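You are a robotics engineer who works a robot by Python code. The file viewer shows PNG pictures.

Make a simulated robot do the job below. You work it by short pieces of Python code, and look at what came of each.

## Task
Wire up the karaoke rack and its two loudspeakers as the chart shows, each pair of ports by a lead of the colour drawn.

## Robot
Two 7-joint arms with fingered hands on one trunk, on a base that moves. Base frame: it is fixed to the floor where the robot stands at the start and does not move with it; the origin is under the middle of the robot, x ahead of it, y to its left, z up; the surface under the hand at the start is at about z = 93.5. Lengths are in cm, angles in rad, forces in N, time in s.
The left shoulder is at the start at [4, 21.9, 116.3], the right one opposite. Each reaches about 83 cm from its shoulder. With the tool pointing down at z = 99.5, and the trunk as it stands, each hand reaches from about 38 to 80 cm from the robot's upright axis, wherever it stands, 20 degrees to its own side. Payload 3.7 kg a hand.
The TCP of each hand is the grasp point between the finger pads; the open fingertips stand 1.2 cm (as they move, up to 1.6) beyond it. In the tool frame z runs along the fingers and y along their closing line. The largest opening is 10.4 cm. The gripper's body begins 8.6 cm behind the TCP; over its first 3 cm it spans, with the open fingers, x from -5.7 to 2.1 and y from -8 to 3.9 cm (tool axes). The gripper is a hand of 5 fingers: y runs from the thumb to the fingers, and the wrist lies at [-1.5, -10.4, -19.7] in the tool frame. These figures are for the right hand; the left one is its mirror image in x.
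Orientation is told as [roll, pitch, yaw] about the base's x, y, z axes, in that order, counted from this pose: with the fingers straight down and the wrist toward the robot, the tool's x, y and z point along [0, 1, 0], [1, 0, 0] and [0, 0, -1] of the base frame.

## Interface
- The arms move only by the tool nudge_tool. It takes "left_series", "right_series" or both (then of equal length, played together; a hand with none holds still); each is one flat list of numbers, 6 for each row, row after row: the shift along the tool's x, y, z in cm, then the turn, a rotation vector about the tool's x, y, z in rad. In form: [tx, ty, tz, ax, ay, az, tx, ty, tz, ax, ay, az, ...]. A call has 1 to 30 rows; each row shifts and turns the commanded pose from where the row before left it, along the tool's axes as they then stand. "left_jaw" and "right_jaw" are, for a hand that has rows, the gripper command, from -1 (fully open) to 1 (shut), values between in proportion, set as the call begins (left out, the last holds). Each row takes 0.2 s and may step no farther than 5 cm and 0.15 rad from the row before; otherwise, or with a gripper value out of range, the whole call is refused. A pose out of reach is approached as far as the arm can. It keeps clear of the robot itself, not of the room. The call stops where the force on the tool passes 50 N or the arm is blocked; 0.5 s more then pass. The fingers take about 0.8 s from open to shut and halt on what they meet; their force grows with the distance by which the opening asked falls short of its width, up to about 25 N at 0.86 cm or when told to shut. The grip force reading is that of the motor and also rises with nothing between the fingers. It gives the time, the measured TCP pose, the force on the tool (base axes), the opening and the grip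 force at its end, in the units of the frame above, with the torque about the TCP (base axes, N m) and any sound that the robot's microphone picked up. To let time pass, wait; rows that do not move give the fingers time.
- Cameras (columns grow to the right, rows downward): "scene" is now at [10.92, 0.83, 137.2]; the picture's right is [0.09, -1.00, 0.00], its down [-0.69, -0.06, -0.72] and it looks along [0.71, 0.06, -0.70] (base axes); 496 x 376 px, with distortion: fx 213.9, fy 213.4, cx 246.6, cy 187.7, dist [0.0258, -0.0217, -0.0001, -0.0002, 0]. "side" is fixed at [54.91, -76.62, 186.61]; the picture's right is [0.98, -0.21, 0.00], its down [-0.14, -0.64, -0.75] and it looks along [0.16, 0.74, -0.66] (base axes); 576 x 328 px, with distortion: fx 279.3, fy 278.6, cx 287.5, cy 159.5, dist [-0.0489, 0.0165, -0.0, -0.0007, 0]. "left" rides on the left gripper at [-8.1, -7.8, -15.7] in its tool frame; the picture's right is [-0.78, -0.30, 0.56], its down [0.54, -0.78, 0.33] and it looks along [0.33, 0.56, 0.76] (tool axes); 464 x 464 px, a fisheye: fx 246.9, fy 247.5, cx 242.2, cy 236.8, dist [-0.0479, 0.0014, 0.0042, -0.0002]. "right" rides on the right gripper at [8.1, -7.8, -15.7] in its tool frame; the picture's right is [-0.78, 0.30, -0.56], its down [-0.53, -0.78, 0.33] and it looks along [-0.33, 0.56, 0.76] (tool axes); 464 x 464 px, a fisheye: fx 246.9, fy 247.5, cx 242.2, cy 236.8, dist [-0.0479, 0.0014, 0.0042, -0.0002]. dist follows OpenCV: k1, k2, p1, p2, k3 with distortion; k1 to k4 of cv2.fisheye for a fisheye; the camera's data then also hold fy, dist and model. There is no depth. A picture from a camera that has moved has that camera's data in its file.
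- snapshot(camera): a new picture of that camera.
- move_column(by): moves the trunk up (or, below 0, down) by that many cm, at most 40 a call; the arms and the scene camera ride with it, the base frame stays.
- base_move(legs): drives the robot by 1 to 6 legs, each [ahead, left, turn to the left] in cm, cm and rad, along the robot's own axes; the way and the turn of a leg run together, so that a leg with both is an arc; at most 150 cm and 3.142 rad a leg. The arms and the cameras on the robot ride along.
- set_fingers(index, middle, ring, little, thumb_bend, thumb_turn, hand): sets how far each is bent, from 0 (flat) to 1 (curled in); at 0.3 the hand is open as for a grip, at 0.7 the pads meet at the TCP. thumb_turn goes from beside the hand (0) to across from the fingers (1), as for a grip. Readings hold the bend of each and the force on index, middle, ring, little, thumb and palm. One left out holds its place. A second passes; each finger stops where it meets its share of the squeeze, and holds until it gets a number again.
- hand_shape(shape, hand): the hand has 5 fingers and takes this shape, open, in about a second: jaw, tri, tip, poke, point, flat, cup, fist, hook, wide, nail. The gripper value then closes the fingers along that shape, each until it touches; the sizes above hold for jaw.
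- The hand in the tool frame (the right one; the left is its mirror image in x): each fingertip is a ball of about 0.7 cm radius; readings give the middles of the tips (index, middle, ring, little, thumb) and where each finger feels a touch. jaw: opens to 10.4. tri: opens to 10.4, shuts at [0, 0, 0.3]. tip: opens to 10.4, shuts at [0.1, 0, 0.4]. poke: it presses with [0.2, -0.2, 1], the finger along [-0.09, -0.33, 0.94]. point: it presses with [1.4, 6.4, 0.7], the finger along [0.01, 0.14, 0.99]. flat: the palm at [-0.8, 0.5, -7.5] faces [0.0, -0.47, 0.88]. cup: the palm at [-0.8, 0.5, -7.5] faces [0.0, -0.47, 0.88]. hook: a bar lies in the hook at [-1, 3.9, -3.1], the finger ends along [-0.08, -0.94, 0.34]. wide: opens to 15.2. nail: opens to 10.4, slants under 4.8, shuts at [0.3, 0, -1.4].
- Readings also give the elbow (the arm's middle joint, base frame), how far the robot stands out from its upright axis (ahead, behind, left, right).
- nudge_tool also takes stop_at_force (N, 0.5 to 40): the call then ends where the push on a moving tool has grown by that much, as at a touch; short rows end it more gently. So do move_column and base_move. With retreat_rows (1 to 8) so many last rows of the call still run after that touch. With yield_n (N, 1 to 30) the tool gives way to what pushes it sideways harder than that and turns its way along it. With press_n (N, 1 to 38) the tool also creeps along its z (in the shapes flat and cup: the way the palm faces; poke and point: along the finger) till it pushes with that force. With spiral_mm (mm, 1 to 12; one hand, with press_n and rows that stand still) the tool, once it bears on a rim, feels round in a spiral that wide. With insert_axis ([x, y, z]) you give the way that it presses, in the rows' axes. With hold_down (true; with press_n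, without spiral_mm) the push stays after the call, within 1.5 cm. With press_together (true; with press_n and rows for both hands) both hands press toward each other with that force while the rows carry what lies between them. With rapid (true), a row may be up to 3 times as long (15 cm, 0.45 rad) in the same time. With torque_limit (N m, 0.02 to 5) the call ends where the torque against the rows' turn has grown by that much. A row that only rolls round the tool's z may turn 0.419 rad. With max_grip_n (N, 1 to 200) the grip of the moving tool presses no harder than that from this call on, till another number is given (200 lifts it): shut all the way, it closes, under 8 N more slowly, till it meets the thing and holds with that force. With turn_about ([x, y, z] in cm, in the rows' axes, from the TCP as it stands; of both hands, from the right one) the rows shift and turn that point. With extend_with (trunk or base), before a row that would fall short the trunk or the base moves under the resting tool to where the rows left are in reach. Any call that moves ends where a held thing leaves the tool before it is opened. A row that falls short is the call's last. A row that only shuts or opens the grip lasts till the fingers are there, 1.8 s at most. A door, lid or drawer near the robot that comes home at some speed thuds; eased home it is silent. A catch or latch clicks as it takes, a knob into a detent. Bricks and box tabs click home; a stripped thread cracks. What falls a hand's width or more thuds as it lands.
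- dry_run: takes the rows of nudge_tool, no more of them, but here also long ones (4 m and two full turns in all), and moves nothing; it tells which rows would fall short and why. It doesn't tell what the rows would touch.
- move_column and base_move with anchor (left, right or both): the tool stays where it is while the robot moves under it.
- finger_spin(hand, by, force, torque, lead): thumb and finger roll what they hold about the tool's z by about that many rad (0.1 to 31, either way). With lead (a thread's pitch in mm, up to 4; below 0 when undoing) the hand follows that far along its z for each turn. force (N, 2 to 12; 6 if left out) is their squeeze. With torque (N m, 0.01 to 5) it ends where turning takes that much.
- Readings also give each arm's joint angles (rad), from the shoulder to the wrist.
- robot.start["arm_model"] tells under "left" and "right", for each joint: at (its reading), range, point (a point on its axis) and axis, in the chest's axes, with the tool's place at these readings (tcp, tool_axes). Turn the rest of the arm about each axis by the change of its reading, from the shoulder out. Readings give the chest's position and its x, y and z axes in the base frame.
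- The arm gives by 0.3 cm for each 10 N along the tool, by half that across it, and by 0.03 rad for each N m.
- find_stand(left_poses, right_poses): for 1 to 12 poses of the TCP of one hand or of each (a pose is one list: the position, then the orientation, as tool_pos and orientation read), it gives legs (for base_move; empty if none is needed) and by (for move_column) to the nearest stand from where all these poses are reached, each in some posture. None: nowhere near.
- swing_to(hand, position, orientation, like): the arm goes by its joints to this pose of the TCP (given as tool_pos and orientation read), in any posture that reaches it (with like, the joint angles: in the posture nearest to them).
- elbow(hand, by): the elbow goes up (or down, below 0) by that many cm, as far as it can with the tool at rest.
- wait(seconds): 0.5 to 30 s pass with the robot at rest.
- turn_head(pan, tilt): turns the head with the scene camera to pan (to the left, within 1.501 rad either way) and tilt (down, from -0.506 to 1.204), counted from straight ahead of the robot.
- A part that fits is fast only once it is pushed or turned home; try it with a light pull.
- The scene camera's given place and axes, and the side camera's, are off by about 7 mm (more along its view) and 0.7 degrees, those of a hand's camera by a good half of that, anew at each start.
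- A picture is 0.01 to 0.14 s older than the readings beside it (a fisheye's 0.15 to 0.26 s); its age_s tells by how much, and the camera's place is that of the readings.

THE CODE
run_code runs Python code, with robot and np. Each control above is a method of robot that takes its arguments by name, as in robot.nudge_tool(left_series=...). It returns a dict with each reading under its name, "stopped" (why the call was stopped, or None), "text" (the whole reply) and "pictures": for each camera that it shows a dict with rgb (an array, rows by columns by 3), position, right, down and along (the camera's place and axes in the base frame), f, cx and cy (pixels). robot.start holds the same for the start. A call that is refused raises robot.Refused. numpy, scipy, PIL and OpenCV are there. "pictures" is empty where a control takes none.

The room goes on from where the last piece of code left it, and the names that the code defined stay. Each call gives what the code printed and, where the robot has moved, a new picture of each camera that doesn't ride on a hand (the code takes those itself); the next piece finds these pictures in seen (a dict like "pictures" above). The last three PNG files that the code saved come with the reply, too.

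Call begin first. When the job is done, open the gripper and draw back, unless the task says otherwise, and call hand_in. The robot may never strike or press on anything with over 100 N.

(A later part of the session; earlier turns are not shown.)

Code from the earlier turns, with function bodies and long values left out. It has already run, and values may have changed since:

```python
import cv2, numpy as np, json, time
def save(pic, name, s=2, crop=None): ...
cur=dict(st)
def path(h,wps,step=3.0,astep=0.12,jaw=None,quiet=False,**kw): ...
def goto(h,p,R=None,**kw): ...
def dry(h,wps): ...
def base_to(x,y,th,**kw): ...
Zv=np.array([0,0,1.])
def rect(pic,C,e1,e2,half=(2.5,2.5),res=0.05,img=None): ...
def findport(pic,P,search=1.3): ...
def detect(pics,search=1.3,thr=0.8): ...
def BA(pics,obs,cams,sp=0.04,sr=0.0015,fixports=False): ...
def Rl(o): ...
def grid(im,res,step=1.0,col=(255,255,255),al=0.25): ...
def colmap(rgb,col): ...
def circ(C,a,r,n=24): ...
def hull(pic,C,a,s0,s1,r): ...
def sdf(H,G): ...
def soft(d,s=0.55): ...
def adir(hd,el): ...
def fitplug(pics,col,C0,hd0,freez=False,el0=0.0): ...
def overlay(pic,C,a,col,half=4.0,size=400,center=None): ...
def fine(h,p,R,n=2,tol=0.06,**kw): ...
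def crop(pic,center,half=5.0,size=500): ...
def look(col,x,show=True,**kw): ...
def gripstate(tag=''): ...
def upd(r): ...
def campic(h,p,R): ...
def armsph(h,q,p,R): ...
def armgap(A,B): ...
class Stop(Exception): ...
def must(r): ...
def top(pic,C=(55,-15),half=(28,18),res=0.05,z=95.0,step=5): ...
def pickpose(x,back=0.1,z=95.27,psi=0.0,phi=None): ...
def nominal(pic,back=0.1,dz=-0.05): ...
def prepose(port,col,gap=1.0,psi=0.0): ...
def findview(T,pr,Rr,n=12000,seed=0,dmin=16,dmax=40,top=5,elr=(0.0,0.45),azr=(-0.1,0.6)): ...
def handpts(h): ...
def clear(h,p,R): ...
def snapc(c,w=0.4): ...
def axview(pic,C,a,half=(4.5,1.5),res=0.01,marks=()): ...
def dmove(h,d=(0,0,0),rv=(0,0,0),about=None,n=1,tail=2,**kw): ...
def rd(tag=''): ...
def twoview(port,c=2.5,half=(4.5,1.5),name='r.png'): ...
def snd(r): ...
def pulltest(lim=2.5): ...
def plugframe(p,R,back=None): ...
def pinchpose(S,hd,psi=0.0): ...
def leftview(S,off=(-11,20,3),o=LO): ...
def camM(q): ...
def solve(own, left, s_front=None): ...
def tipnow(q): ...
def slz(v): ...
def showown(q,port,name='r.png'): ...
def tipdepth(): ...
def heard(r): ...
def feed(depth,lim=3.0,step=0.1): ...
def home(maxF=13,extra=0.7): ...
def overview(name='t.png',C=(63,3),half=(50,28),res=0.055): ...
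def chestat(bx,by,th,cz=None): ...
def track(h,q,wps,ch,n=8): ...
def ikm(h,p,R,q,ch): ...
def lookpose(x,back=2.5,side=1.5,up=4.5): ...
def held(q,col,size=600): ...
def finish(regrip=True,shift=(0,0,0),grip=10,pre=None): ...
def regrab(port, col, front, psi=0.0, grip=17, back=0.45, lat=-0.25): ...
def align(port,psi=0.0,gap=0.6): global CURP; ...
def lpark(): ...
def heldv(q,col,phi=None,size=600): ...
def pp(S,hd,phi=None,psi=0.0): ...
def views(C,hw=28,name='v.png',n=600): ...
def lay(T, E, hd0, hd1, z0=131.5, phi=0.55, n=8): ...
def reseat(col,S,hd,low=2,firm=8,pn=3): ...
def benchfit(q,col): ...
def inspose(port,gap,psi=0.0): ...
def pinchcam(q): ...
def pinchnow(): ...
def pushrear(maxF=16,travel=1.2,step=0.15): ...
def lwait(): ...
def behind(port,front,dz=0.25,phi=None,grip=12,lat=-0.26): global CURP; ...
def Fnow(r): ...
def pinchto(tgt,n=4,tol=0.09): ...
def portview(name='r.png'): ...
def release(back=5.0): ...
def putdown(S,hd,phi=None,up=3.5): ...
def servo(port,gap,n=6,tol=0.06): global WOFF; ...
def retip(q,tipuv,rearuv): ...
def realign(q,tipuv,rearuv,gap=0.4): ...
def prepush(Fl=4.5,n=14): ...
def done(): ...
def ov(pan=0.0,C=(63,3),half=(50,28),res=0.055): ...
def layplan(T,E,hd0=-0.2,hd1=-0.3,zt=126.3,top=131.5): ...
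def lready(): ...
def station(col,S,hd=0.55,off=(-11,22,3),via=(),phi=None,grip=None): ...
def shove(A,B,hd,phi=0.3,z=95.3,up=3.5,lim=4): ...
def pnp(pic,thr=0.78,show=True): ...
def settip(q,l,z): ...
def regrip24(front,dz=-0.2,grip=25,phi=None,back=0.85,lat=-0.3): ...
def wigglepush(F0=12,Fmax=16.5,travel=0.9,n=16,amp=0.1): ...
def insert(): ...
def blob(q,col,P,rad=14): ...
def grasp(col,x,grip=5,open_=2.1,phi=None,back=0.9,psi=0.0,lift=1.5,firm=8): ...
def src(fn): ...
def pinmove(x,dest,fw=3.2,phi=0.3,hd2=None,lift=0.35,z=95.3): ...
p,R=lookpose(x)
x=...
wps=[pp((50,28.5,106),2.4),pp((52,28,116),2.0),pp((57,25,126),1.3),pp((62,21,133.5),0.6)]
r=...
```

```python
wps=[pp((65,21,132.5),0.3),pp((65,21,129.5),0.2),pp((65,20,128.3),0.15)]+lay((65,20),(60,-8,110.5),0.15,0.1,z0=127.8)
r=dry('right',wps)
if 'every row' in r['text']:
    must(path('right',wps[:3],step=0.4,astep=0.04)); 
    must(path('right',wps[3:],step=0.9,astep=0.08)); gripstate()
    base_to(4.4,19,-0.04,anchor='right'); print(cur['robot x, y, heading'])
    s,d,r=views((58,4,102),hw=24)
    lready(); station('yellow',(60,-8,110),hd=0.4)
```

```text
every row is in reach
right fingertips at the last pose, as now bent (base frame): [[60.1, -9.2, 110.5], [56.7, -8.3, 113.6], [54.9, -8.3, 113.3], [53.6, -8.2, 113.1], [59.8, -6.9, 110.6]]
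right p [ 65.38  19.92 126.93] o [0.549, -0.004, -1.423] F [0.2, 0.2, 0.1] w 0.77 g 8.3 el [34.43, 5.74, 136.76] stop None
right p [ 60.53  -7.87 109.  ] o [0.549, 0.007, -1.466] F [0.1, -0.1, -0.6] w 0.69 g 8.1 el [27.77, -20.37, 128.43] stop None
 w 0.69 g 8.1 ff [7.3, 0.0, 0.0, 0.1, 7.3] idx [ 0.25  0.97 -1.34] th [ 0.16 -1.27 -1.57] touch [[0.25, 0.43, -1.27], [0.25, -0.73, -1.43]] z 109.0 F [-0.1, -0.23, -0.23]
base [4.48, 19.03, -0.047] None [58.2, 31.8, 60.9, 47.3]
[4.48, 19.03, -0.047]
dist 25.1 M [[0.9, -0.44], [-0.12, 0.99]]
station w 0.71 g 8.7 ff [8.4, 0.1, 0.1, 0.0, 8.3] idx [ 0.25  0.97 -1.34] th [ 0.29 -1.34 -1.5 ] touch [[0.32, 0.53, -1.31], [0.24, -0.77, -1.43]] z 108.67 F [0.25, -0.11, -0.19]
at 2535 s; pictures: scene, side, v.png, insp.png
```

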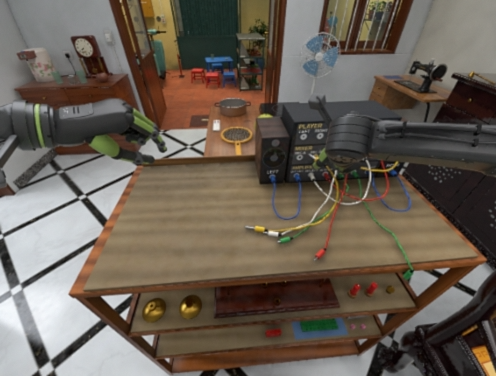

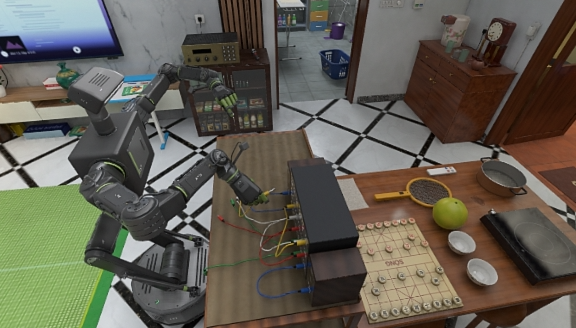

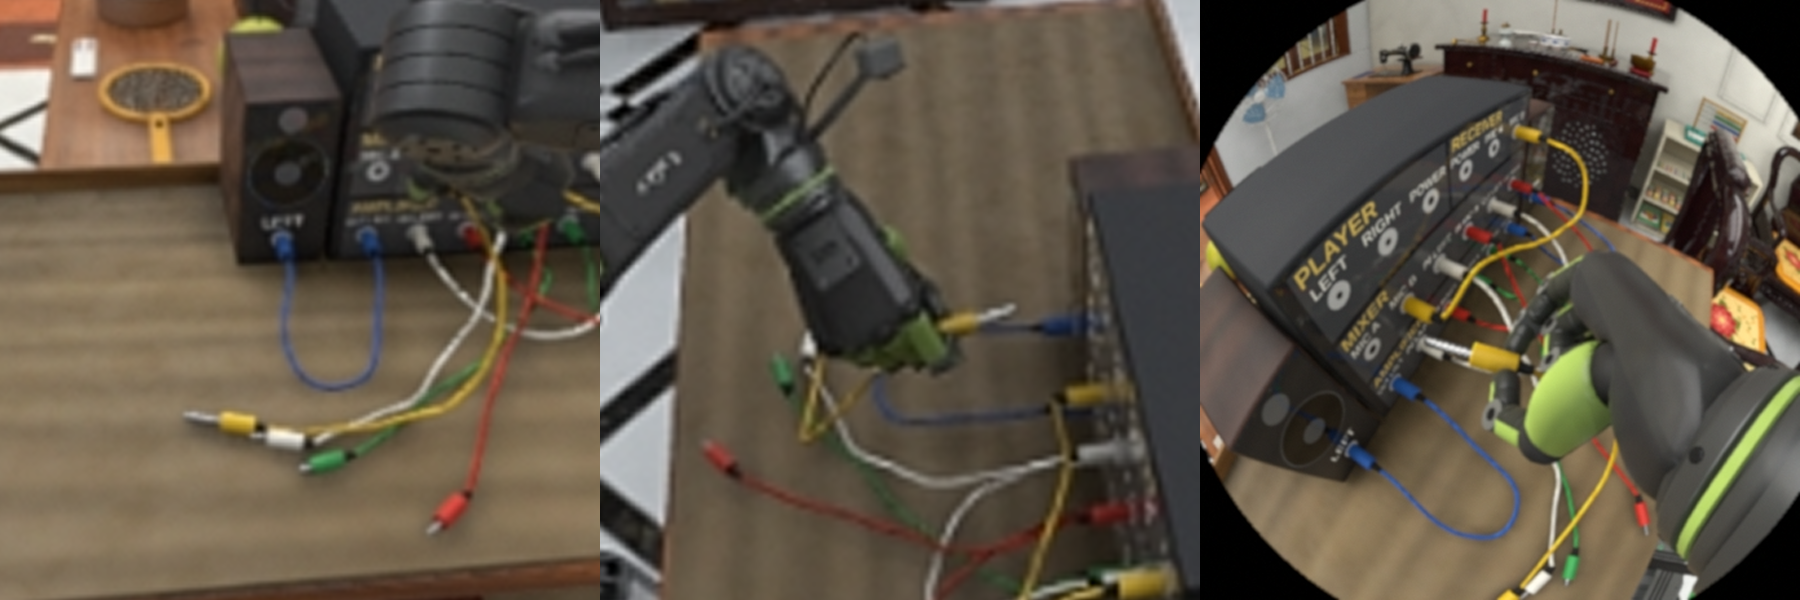

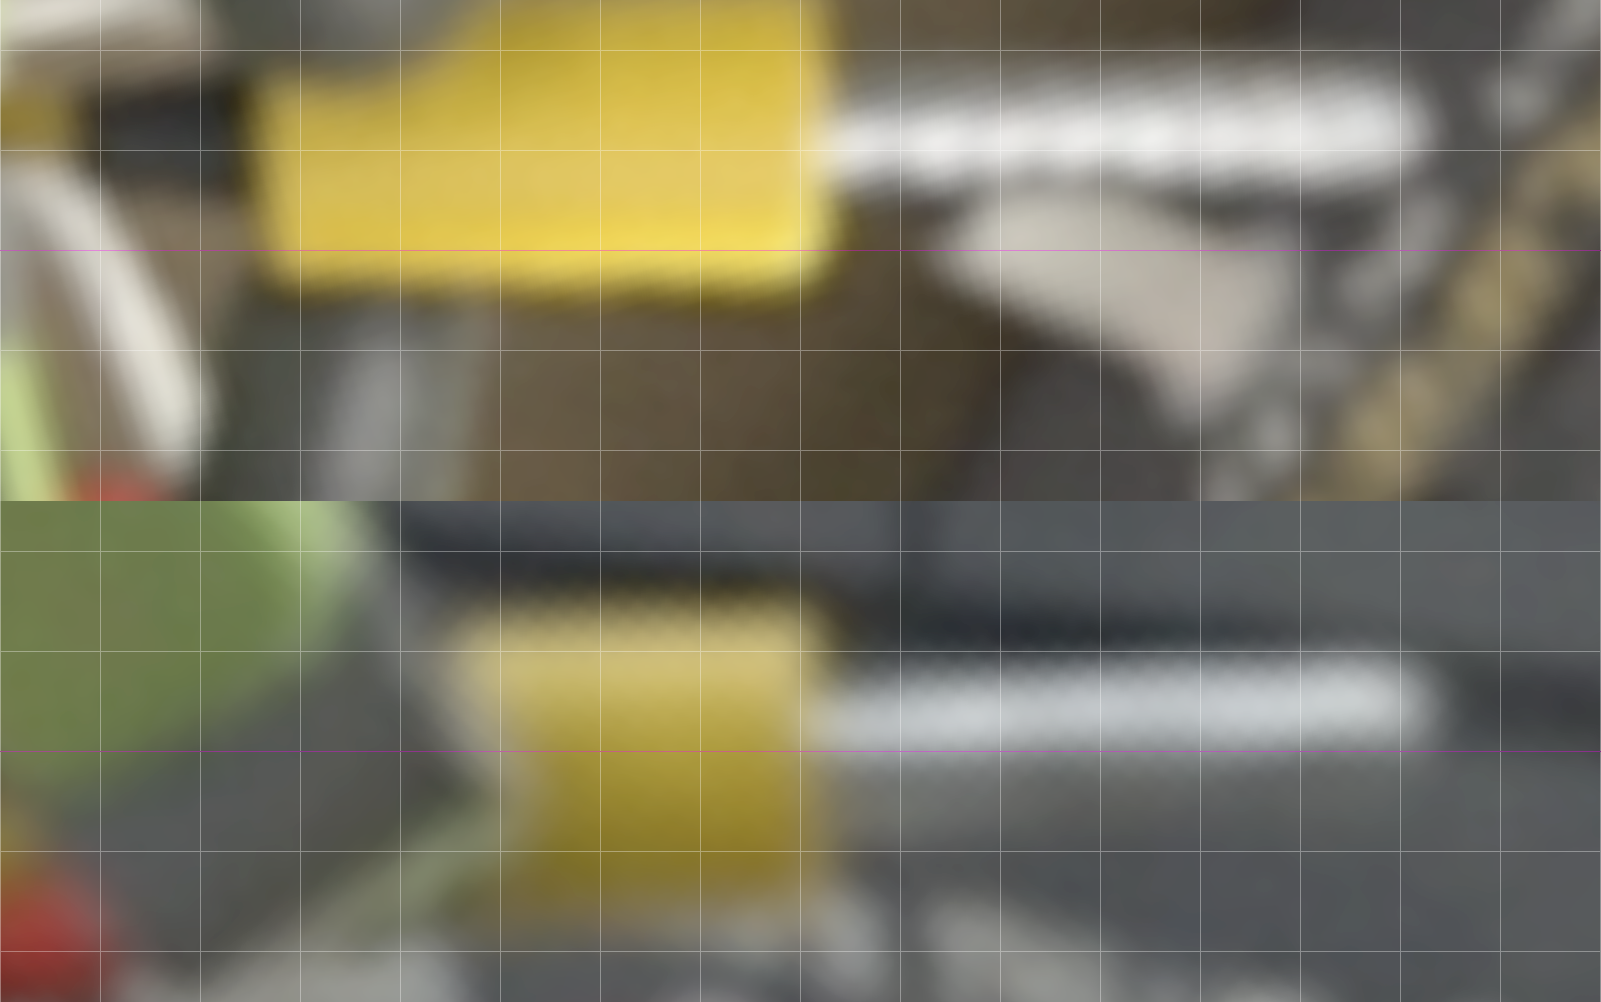

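```python
solve([(542,147),(1425,125)],[(555,766),(1435,728)])
q,e=align('M1',gap=0.5)
```

```text
in hand: centre [ 0.18  0.56 -0.01] dir [0.997, 0.05, 0.05] tip [4.52 0.78 0.21]
clear (1.1, 10.0)
 tip [-1.   -0.41 -0.09] by readings [-0.82 -0.04 -0.1 ] dir [-0.003, 0.001] 5
 tip [-0.47  0.03  0.03] by readings [-0.33  0.35 -0.03] dir [-0.002, 0.001] 5
 w 0.67 g 8.0 ff [7.3, 0.0, 0.0, 0.0, 7.4] idx [ 0.25  0.97 -1.34] th [ 0.21 -1.4  -1.53] touch [[0.34, 0.52, -1.3], [0.18, -0.84, -1.52]] z 103.71 F [-0.13, 0.42, -0.28]
at 2540 s; pictures: scene, side, al.png
```

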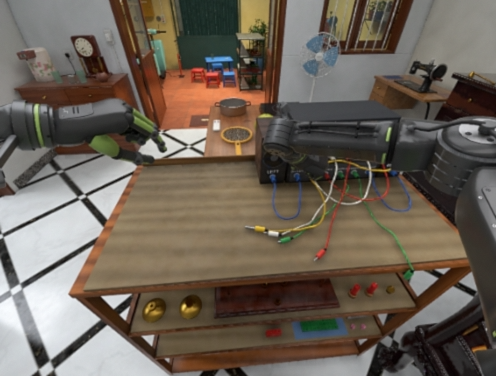

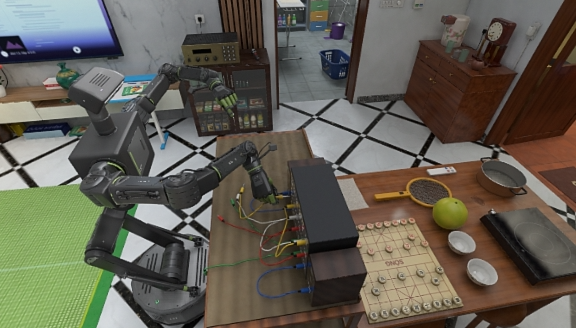

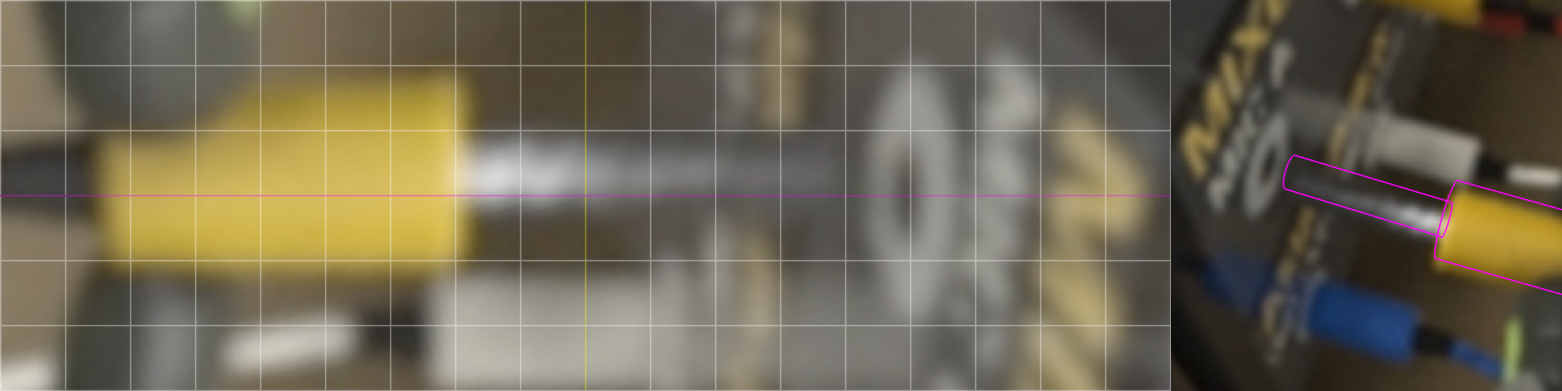

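```python
settip(q,0.19,0.03); q,e=servo('M1',0.5); showown(q,'M1','al.png')
ok=insert(); print(ok)
```

```text
tip [-0.47  0.19  0.04] by readings [-0.47  0.18  0.03] dir [-0.002, 0.001] 5
 tip [-0.56  0.08  0.03] by readings [-0.61  0.08  0.11] dir [-0.002, 0.001] 5
 tip [-0.5  -0.02 -0.06] by readings [-0.56 -0.05 -0.06] dir [-0.002, 0.0] 5
 tip [-0.47 -0.05  0.01] by readings [-0.62 -0.11  0.05] dir [-0.003, 0.001] 5
feed [1.34 0.13 0.21] F [-0.81  0.43 -0.16] stopped
  pre [1.59 0.17 0.09] F [-2.96  0.4  -0.08] g 22.5
  pre [1.9  0.24 0.02] F [-2.31  0.35 -0.41] g 22.3
  pre [ 2.07  0.13 -0.08] F [-5.43  0.3  -0.68] g 21.9
  pre [ 2.1   0.08 -0.09] F [-5.76 -0.1   0.03] g 21.4
  pinch [-2.98 -0.13  0.07] readings [-2.52 -0.18 -0.03]
  pinch [-3.16 -0.26 -0.08] readings [-2.72 -0.4  -0.16]
regrip w 0.62 g 25.0 ff [19.7, 0.0, 0.0, 0.0, 20.4] idx [ 0.41  0.86 -1.26] th [ 0.28 -1.36 -1.47] touch [[0.59, 0.46, -1.05], [0.36, -0.96, -1.33]] z 103.75 F [-0.88, 1.21, 0.51]
   [0.22 0.09 0.09] t 0.08 F [-6.24 -0.64 -0.32]
   [0.22 0.   0.  ] t 0.12 F [-8.92  0.14 -0.33]
   [0.2 0.  0. ] t 0.25 F [-12.58   0.05  -0.79]
   [0.  0.  0.1] t 0.25 F [-11.53  -0.28  -0.76]
   [ 0.1 -0.   0. ] t 0.52 F [-8.63 -0.09 -0.44]
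   [0.21 0.   0.  ] t 0.62 F [-9.57  0.44 -0.89]
   [ 0.18 -0.    0.  ] t 0.80 F [-10.14   1.35  -1.06]
   [0.15 0.09 0.  ] t 1.11 F [-7.99  0.06 -0.42]
   SOUND ['heard: snap']
   [0.22 0.   0.  ] t 1.32 F [-7.82 -0.77  0.  ]
pull s,l,z [-1.09 -0.23 -1.2 ] rot [-0.002, -0.048, 0.003] F [3.65, -1.37, -1.26] None
open w 1.86 g 0.0 ff [0.1, 0.0, 0.0, 0.1, 0.0] idx [ 0.39  1.71 -1.43] th [ 0.31 -1.7  -1.44] touch [] z 103.85 F [-0.15, -0.5, -0.52]
pinch [-8.04 -0.2   2.96] [-7.52 -0.3   3.01] (5, array([-0.47,  0.1 ]), np.float64(0.1))
True
at 2582 s; pictures: scene, side, al.png, r.png
```

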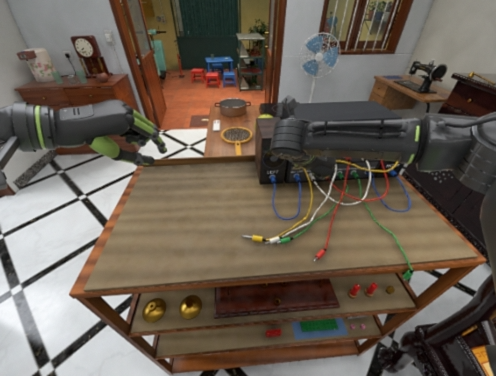

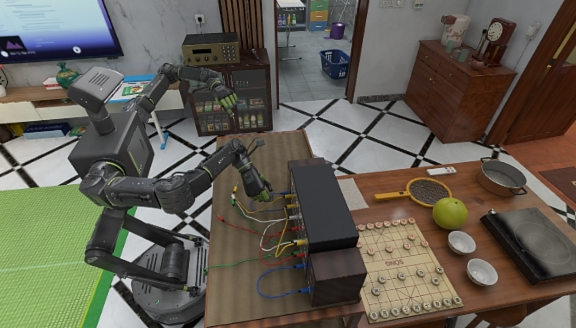

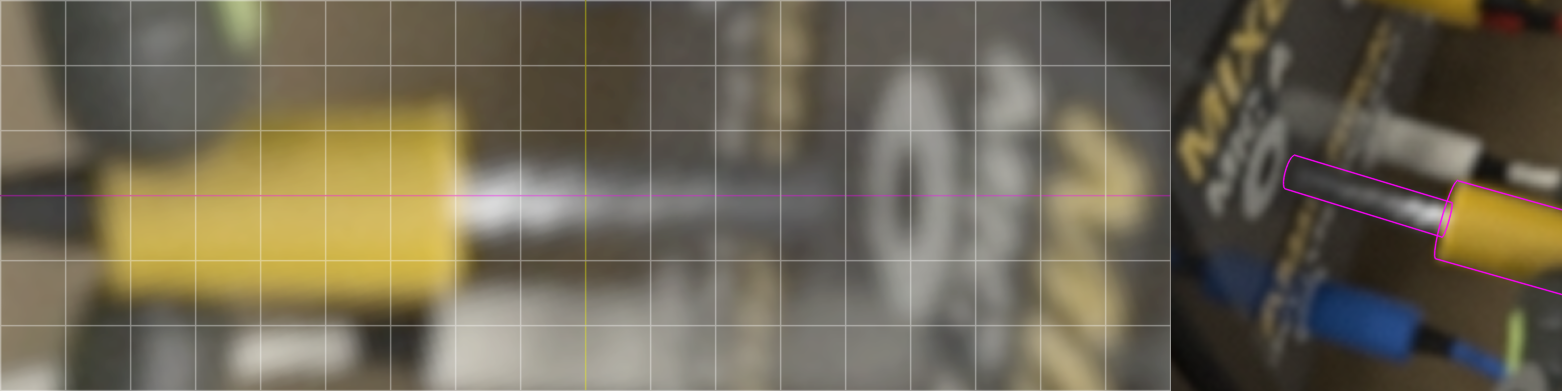

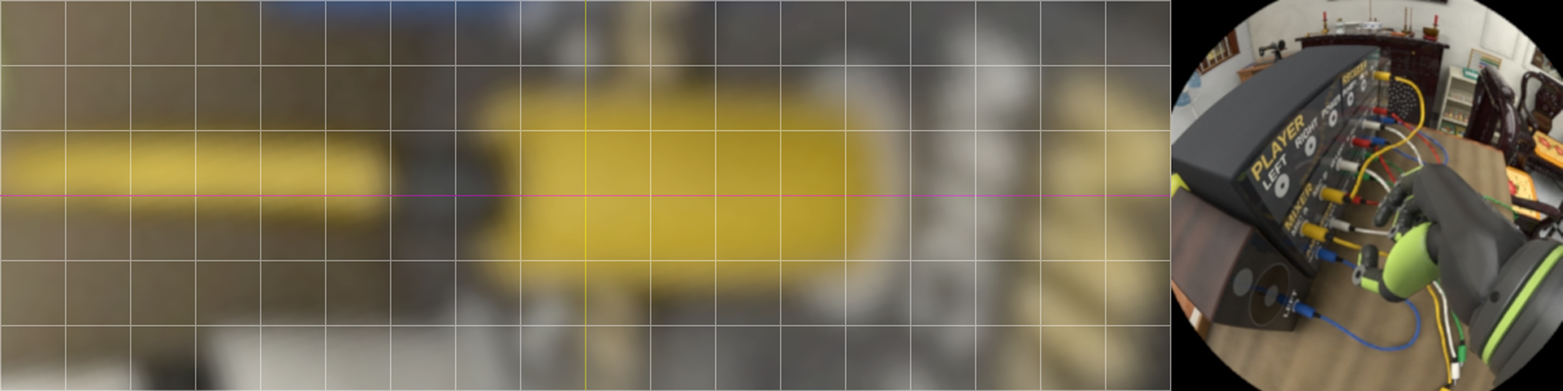

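```python
must(path('right',[pp((57,-7,115),0.2),pp((48,-26,118),0.4)],step=2.5,quiet=True)); lpark()
q=ov(0.0,C=(56,4),half=(24,18),res=0.03)
```

```text
at 2589 s; pictures: scene, side, t.png
```

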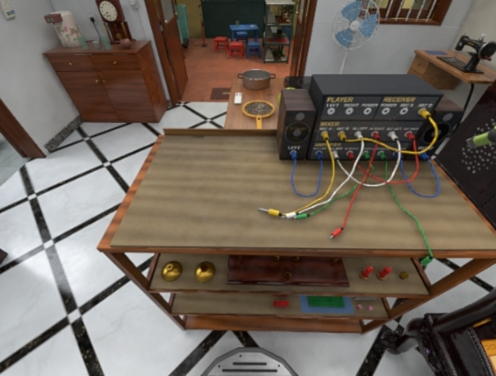

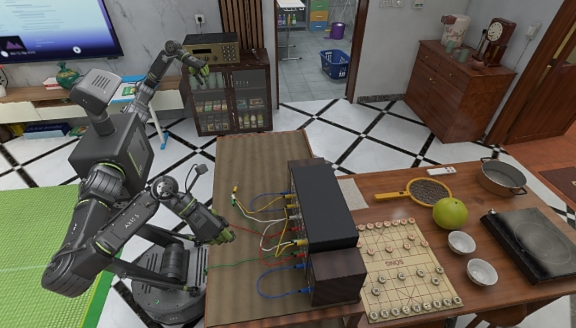

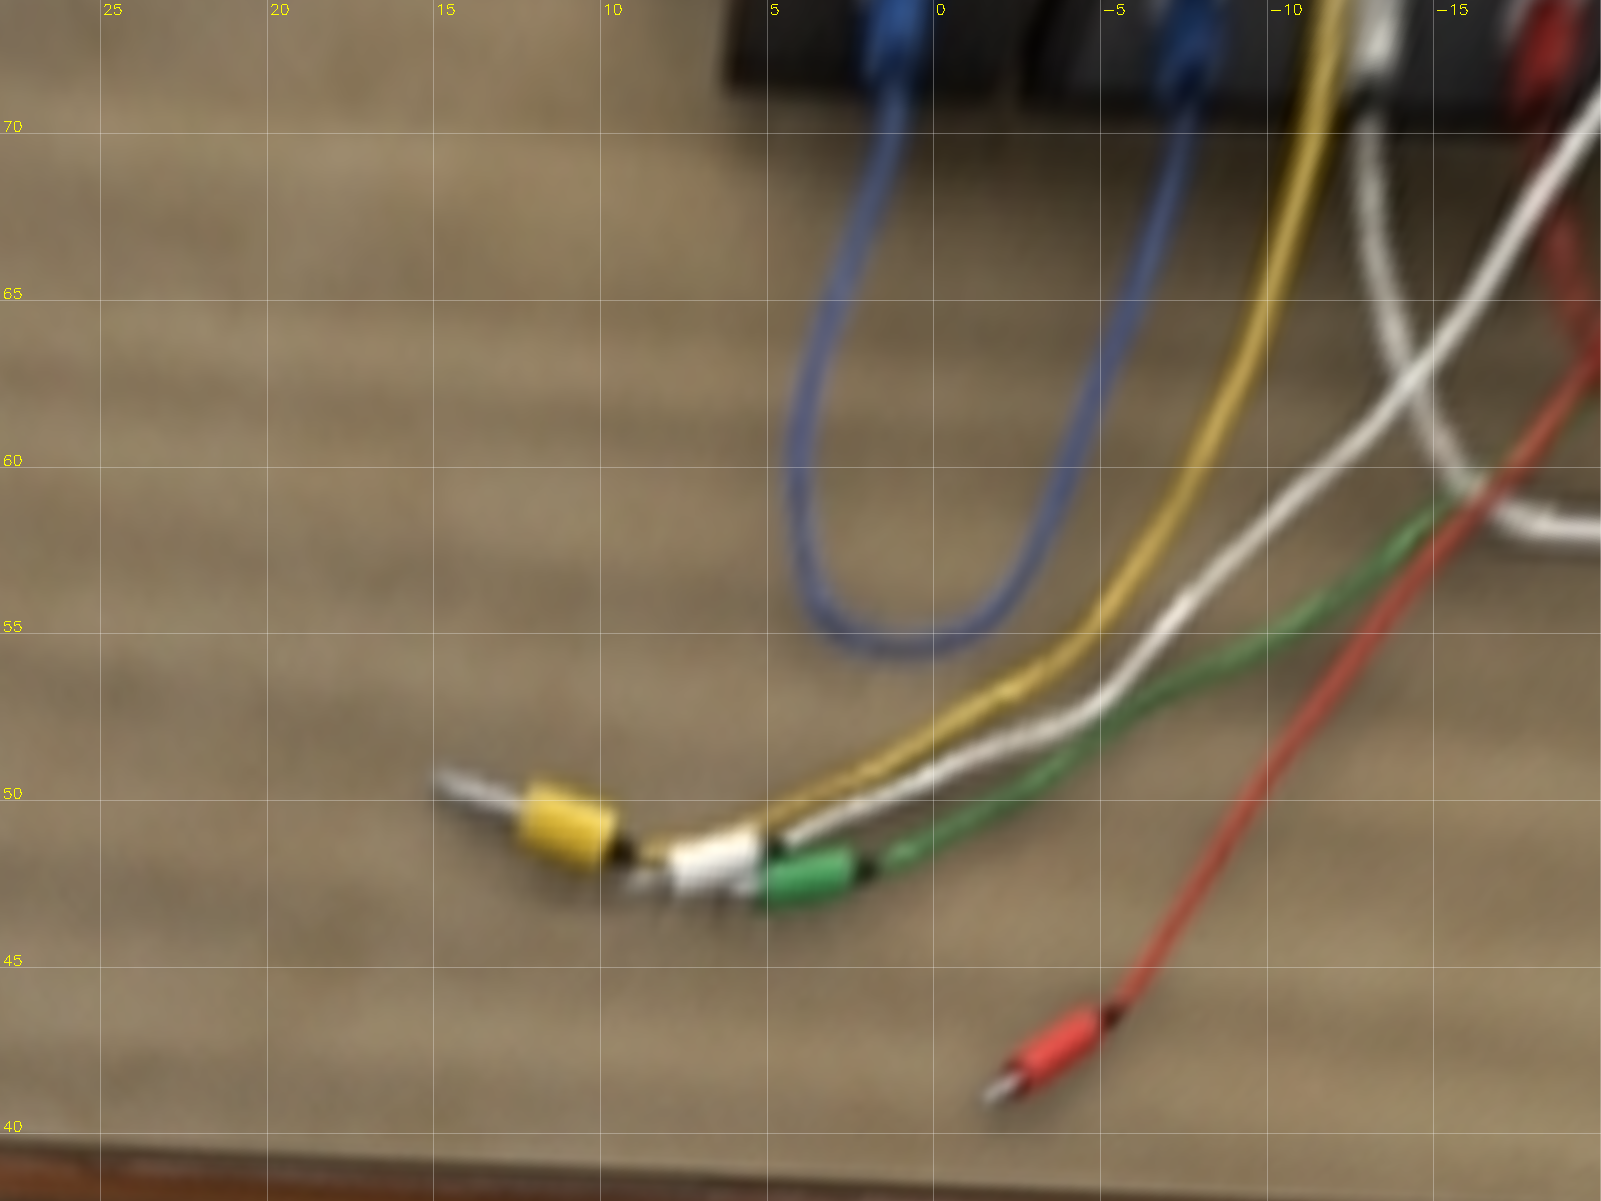

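```python
must(path('right',[pp((48,-8,118),0.9),pp((48,7,108),1.3)],step=3,quiet=True))
x=look('yellow',np.array([49.3,11,95.2,1.26,0]),show=False)
x=pinmove(x,(56.5,14.5),hd2=1.3)
x=look('yellow',x)
```

```text
plug [49.39 11.13 95.25  1.24  0.  ] 0.146
down [ 0.01 -0.01 -0.05] stopped in row 7 (right hand): the force on the tool changed by as much as was asked; the commanded pose now lies on the row's line, as far along as the tool got
pin w 0.22 g 3.5 ff [2.5, 0.0, 0.1, 0.1, 3.0] idx [ 0.42  0.52 -1.36] th [ 0.29 -1.19 -1.51] touch [[0.43, 0.05, -1.37], [0.2, -0.65, -1.31]] z 93.77 F [-0.1, 0.07, 0.28]
None
plug [56.5  14.59 95.25  1.06  0.  ] 0.162
at 2614 s; pictures: scene, side, look.png
```

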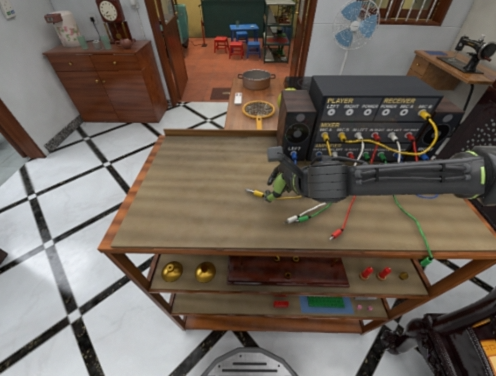

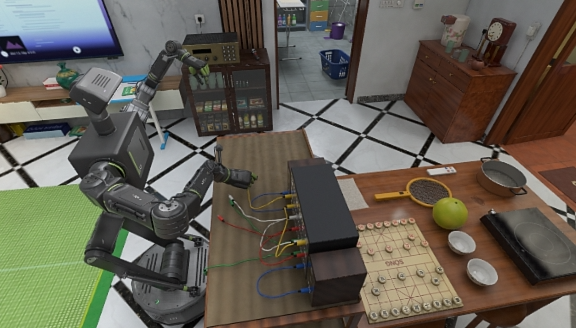

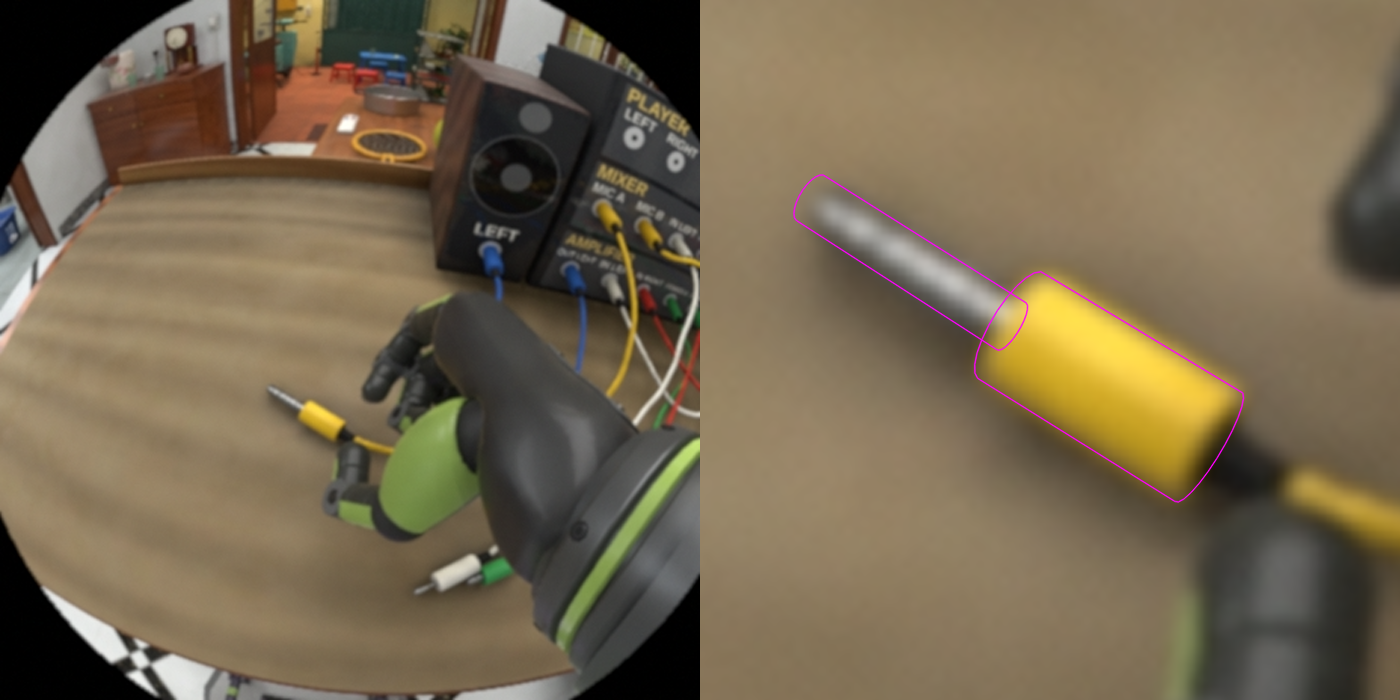

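```python
a1,a2=grasp('yellow',x,back=0.8,open_=2.5)
save(np.hstack([heldv(a1,'yellow'),heldv(a2,'yellow')]),'h.png',1)
wps=[pp((56,12,102),1.05),pp((55,5,111),0.8),pp((55,-7,118),0.5),pp((57,-19,117),0.4)]
r=dry('right',wps)
if 'every row' in r['text'] and cur['right_finger_force']>5:
    must(path('right',wps,step=1.2,astep=0.08)); gripstate()
    base_to(4.4,11,-0.04,anchor='right'); print(cur['robot x, y, heading'])
    s,d,r=views((60,-14,106),hw=22)
    lready(); station('yellow',(58,-20,116.5),hd=0.4)
```

```text
down [-0.    0.02  0.34] None
pressed [-0.08 -0.   -0.  ] [0.1, 0.1, 0.0, 0.0, 0.0]
firm w 0.78 g 8.3 ff [9.1, 0.0, 0.1, 0.0, 8.6] idx [ 0.28  1.   -1.42] th [ 0.31 -1.38 -1.49] touch [[0.27, 0.51, -1.29], [0.29, -0.82, -1.31]] z 93.87 F [0.52, 0.16, 2.36]
lifted w 0.71 g 8.5 ff [7.6, 0.0, 0.0, 0.0, 7.9] idx [ 0.25  0.97 -1.23] th [ 0.31 -1.38 -1.49] touch [[0.38, 0.46, -1.25], [0.32, -0.81, -1.3]] z 95.41 F [0.12, -0.29, 0.44]
every row is in reach
right fingertips at the last pose, as now bent (base frame): [[57.4, -20.0, 116.8], [53.9, -20.2, 120.1], [52.2, -20.7, 119.8], [51.0, -21.1, 119.6], [56.4, -17.8, 117.0]]
right p [ 57.65 -18.82 115.65] o [0.552, -0.004, -1.161] F [0.6, 0.0, -0.6] w 0.7 g 8.1 el [19.89, -31.69, 125.99] stop None
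 w 0.7 g 8.1 ff [7.7, 0.0, 0.0, 0.0, 7.4] idx [ 0.25  0.97 -1.23] th [ 0.31 -1.38 -1.49] touch [[0.34, 0.45, -1.22], [0.28, -0.82, -1.37]] z 115.65 F [0.12, -0.29, 0.44]
base [4.64, 11.24, -0.034] None [55.8, 31.8, 61.5, 53.8]
[4.64, 11.24, -0.034]
dist 24.9 M [[0.9, -0.43], [-0.14, 0.99]]
station w 0.66 g 8.4 ff [7.2, 0.1, 0.0, 0.1, 7.3] idx [ 0.25  0.97 -1.23] th [ 0.31 -1.38 -1.49] touch [[0.36, 0.54, -1.18], [0.25, -0.8, -1.23]] z 115.09 F [0.53, -0.2, 0.04]
at 2647 s; pictures: scene, side, h.png, v.png, insp.png
```

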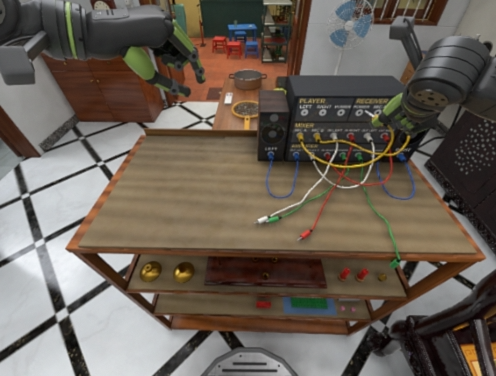

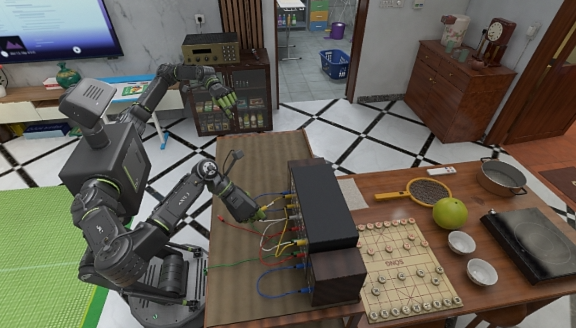

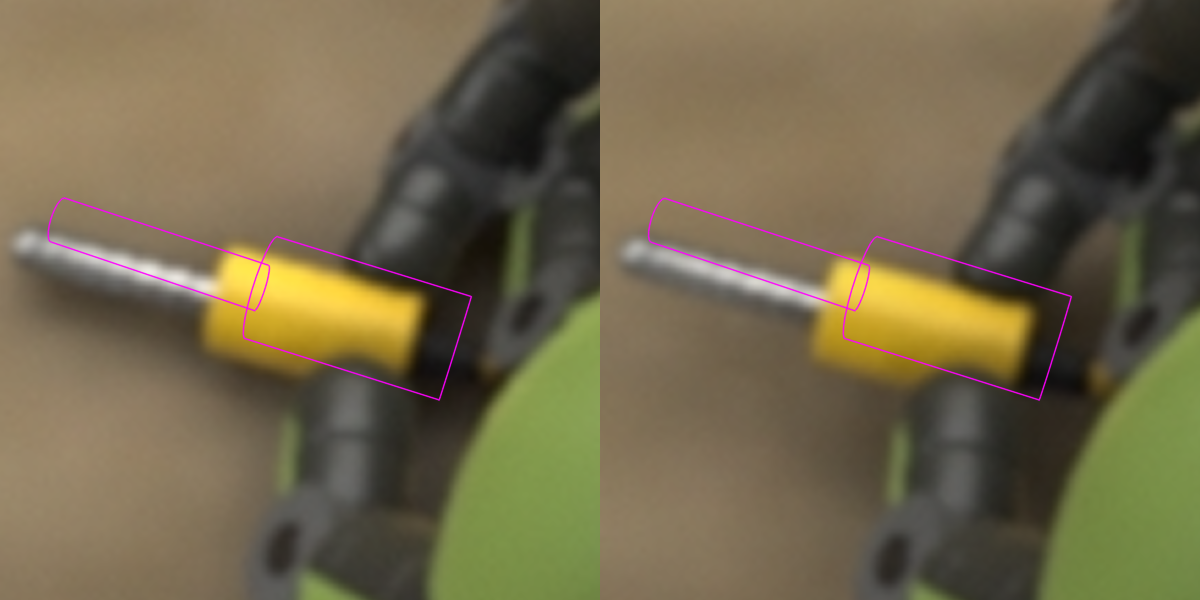

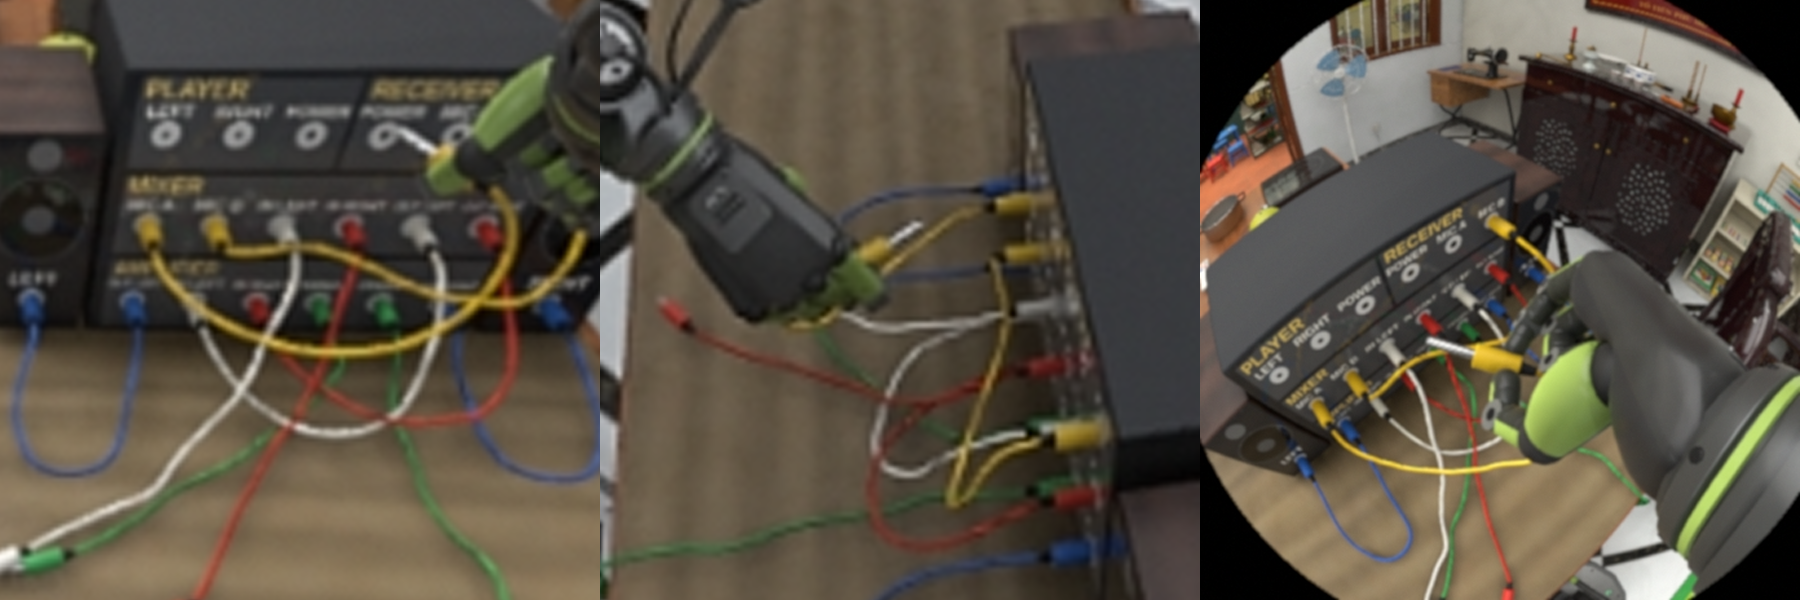

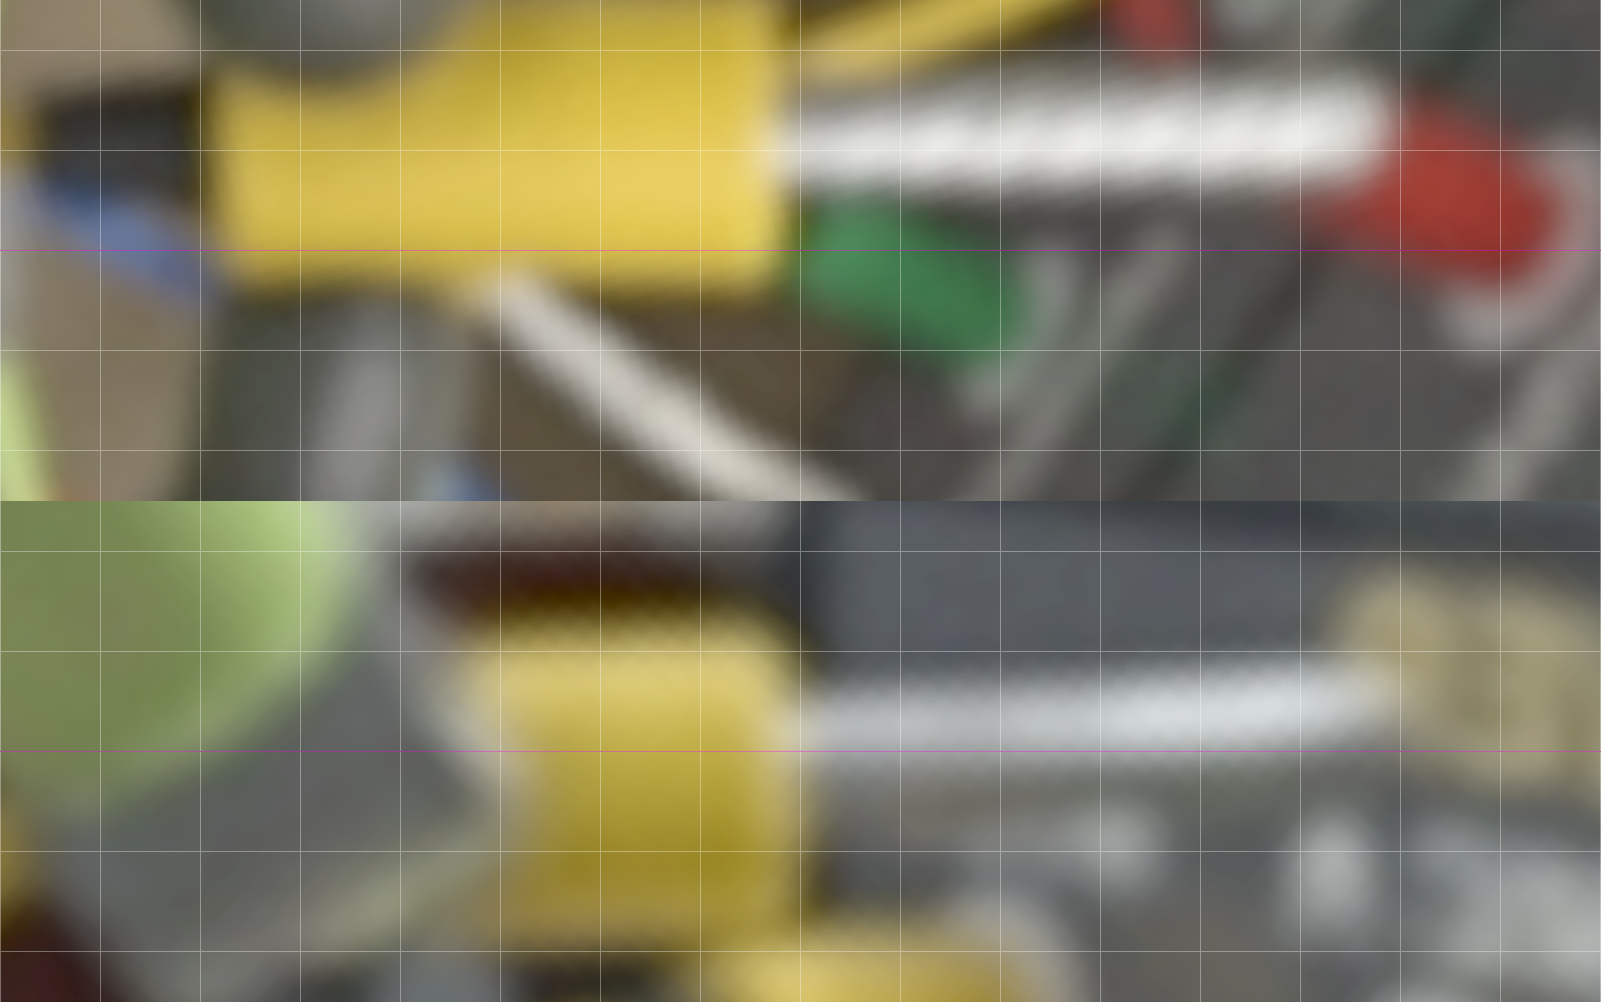

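```python
solve([(500,147),(1385,122)],[(515,781),(1395,729)])
q,e=align('T5',gap=0.5)
```

```text
in hand: centre [-0.02  0.53 -0.08] dir [0.996, 0.062, 0.069] tip [4.31 0.8  0.22]
clear (0.8, 17.3)
 tip [-1.26 -0.3  -0.16] by readings [-0.9  -0.07 -0.14] dir [-0.004, 0.0] 3
 tip [-0.44  0.03  0.01] by readings [-0.21  0.28  0.12] dir [-0.007, 0.0] 4
 w 0.55 g 8.1 ff [7.1, 0.0, 0.0, 0.1, 6.9] idx [ 0.31  1.01 -1.12] th [ 0.33 -1.41 -1.53] touch [[0.28, 0.53, -1.17], [0.32, -0.79, -1.23]] z 111.13 F [0.05, -0.01, 0.02]
at 2652 s; pictures: scene, side, al.png
```

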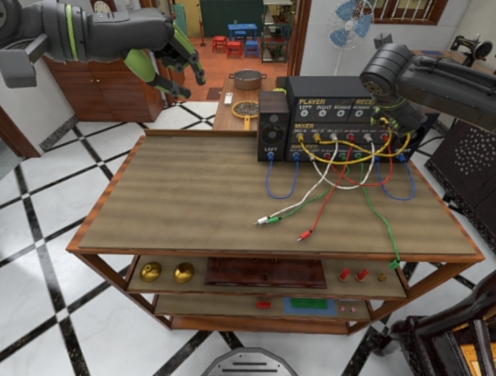

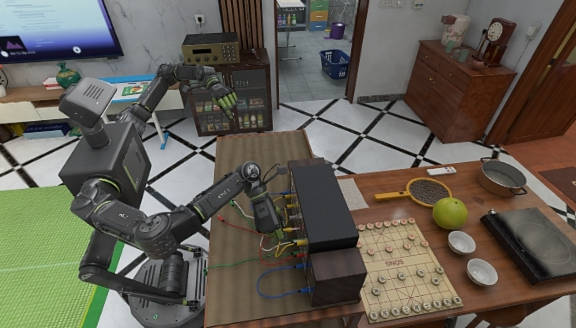

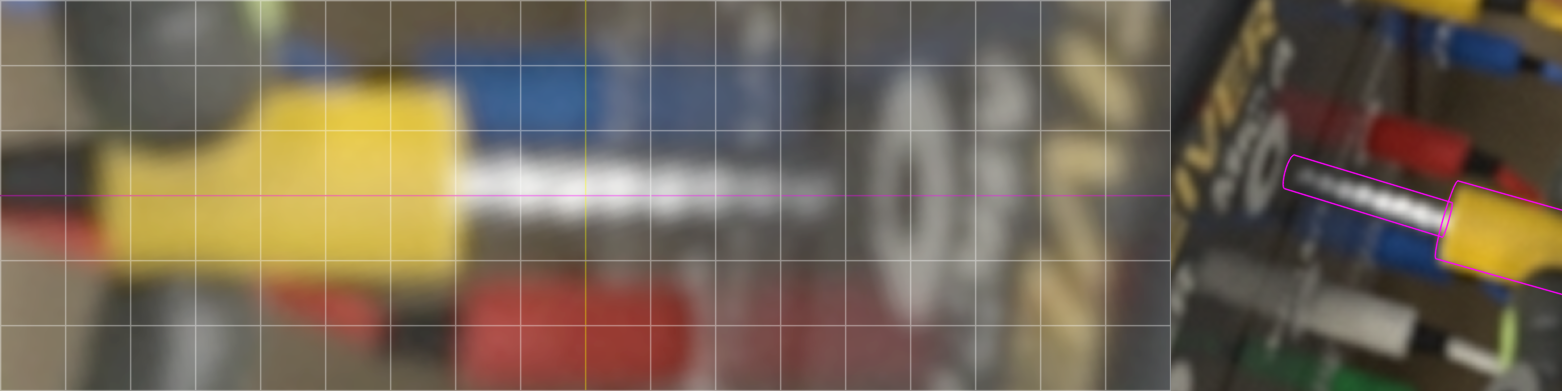

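```python
ok=insert(); print(ok)
```

```text
feed [ 1.13  0.17 -0.17] F [-0.48 -0.69 -0.15] stopped
  pre [ 1.26  0.19 -0.06] F [-2.72  0.16  0.78] g 22.2
  pre [ 1.38  0.16 -0.11] F [-6.8   1.16 -0.05] g 22.6
too shallow
 w 0.56 g 22.6 ff [21.5, 0.0, 0.1, 0.1, 21.5] idx [ 0.35  0.93 -1.26] th [ 0.32 -1.31 -1.47] touch [[0.22, 0.54, -0.83], [0.46, -0.79, -1.01]] z 111.02 F [-6.72, 1.57, -0.05]
pinch [-3.72 -0.15  0.1 ] [-3.14 -0.08  0.1 ] (1, array([-0.57, -0.03]), np.float64(0.01))
False
at 2660 s; pictures: scene, side, r.png
```

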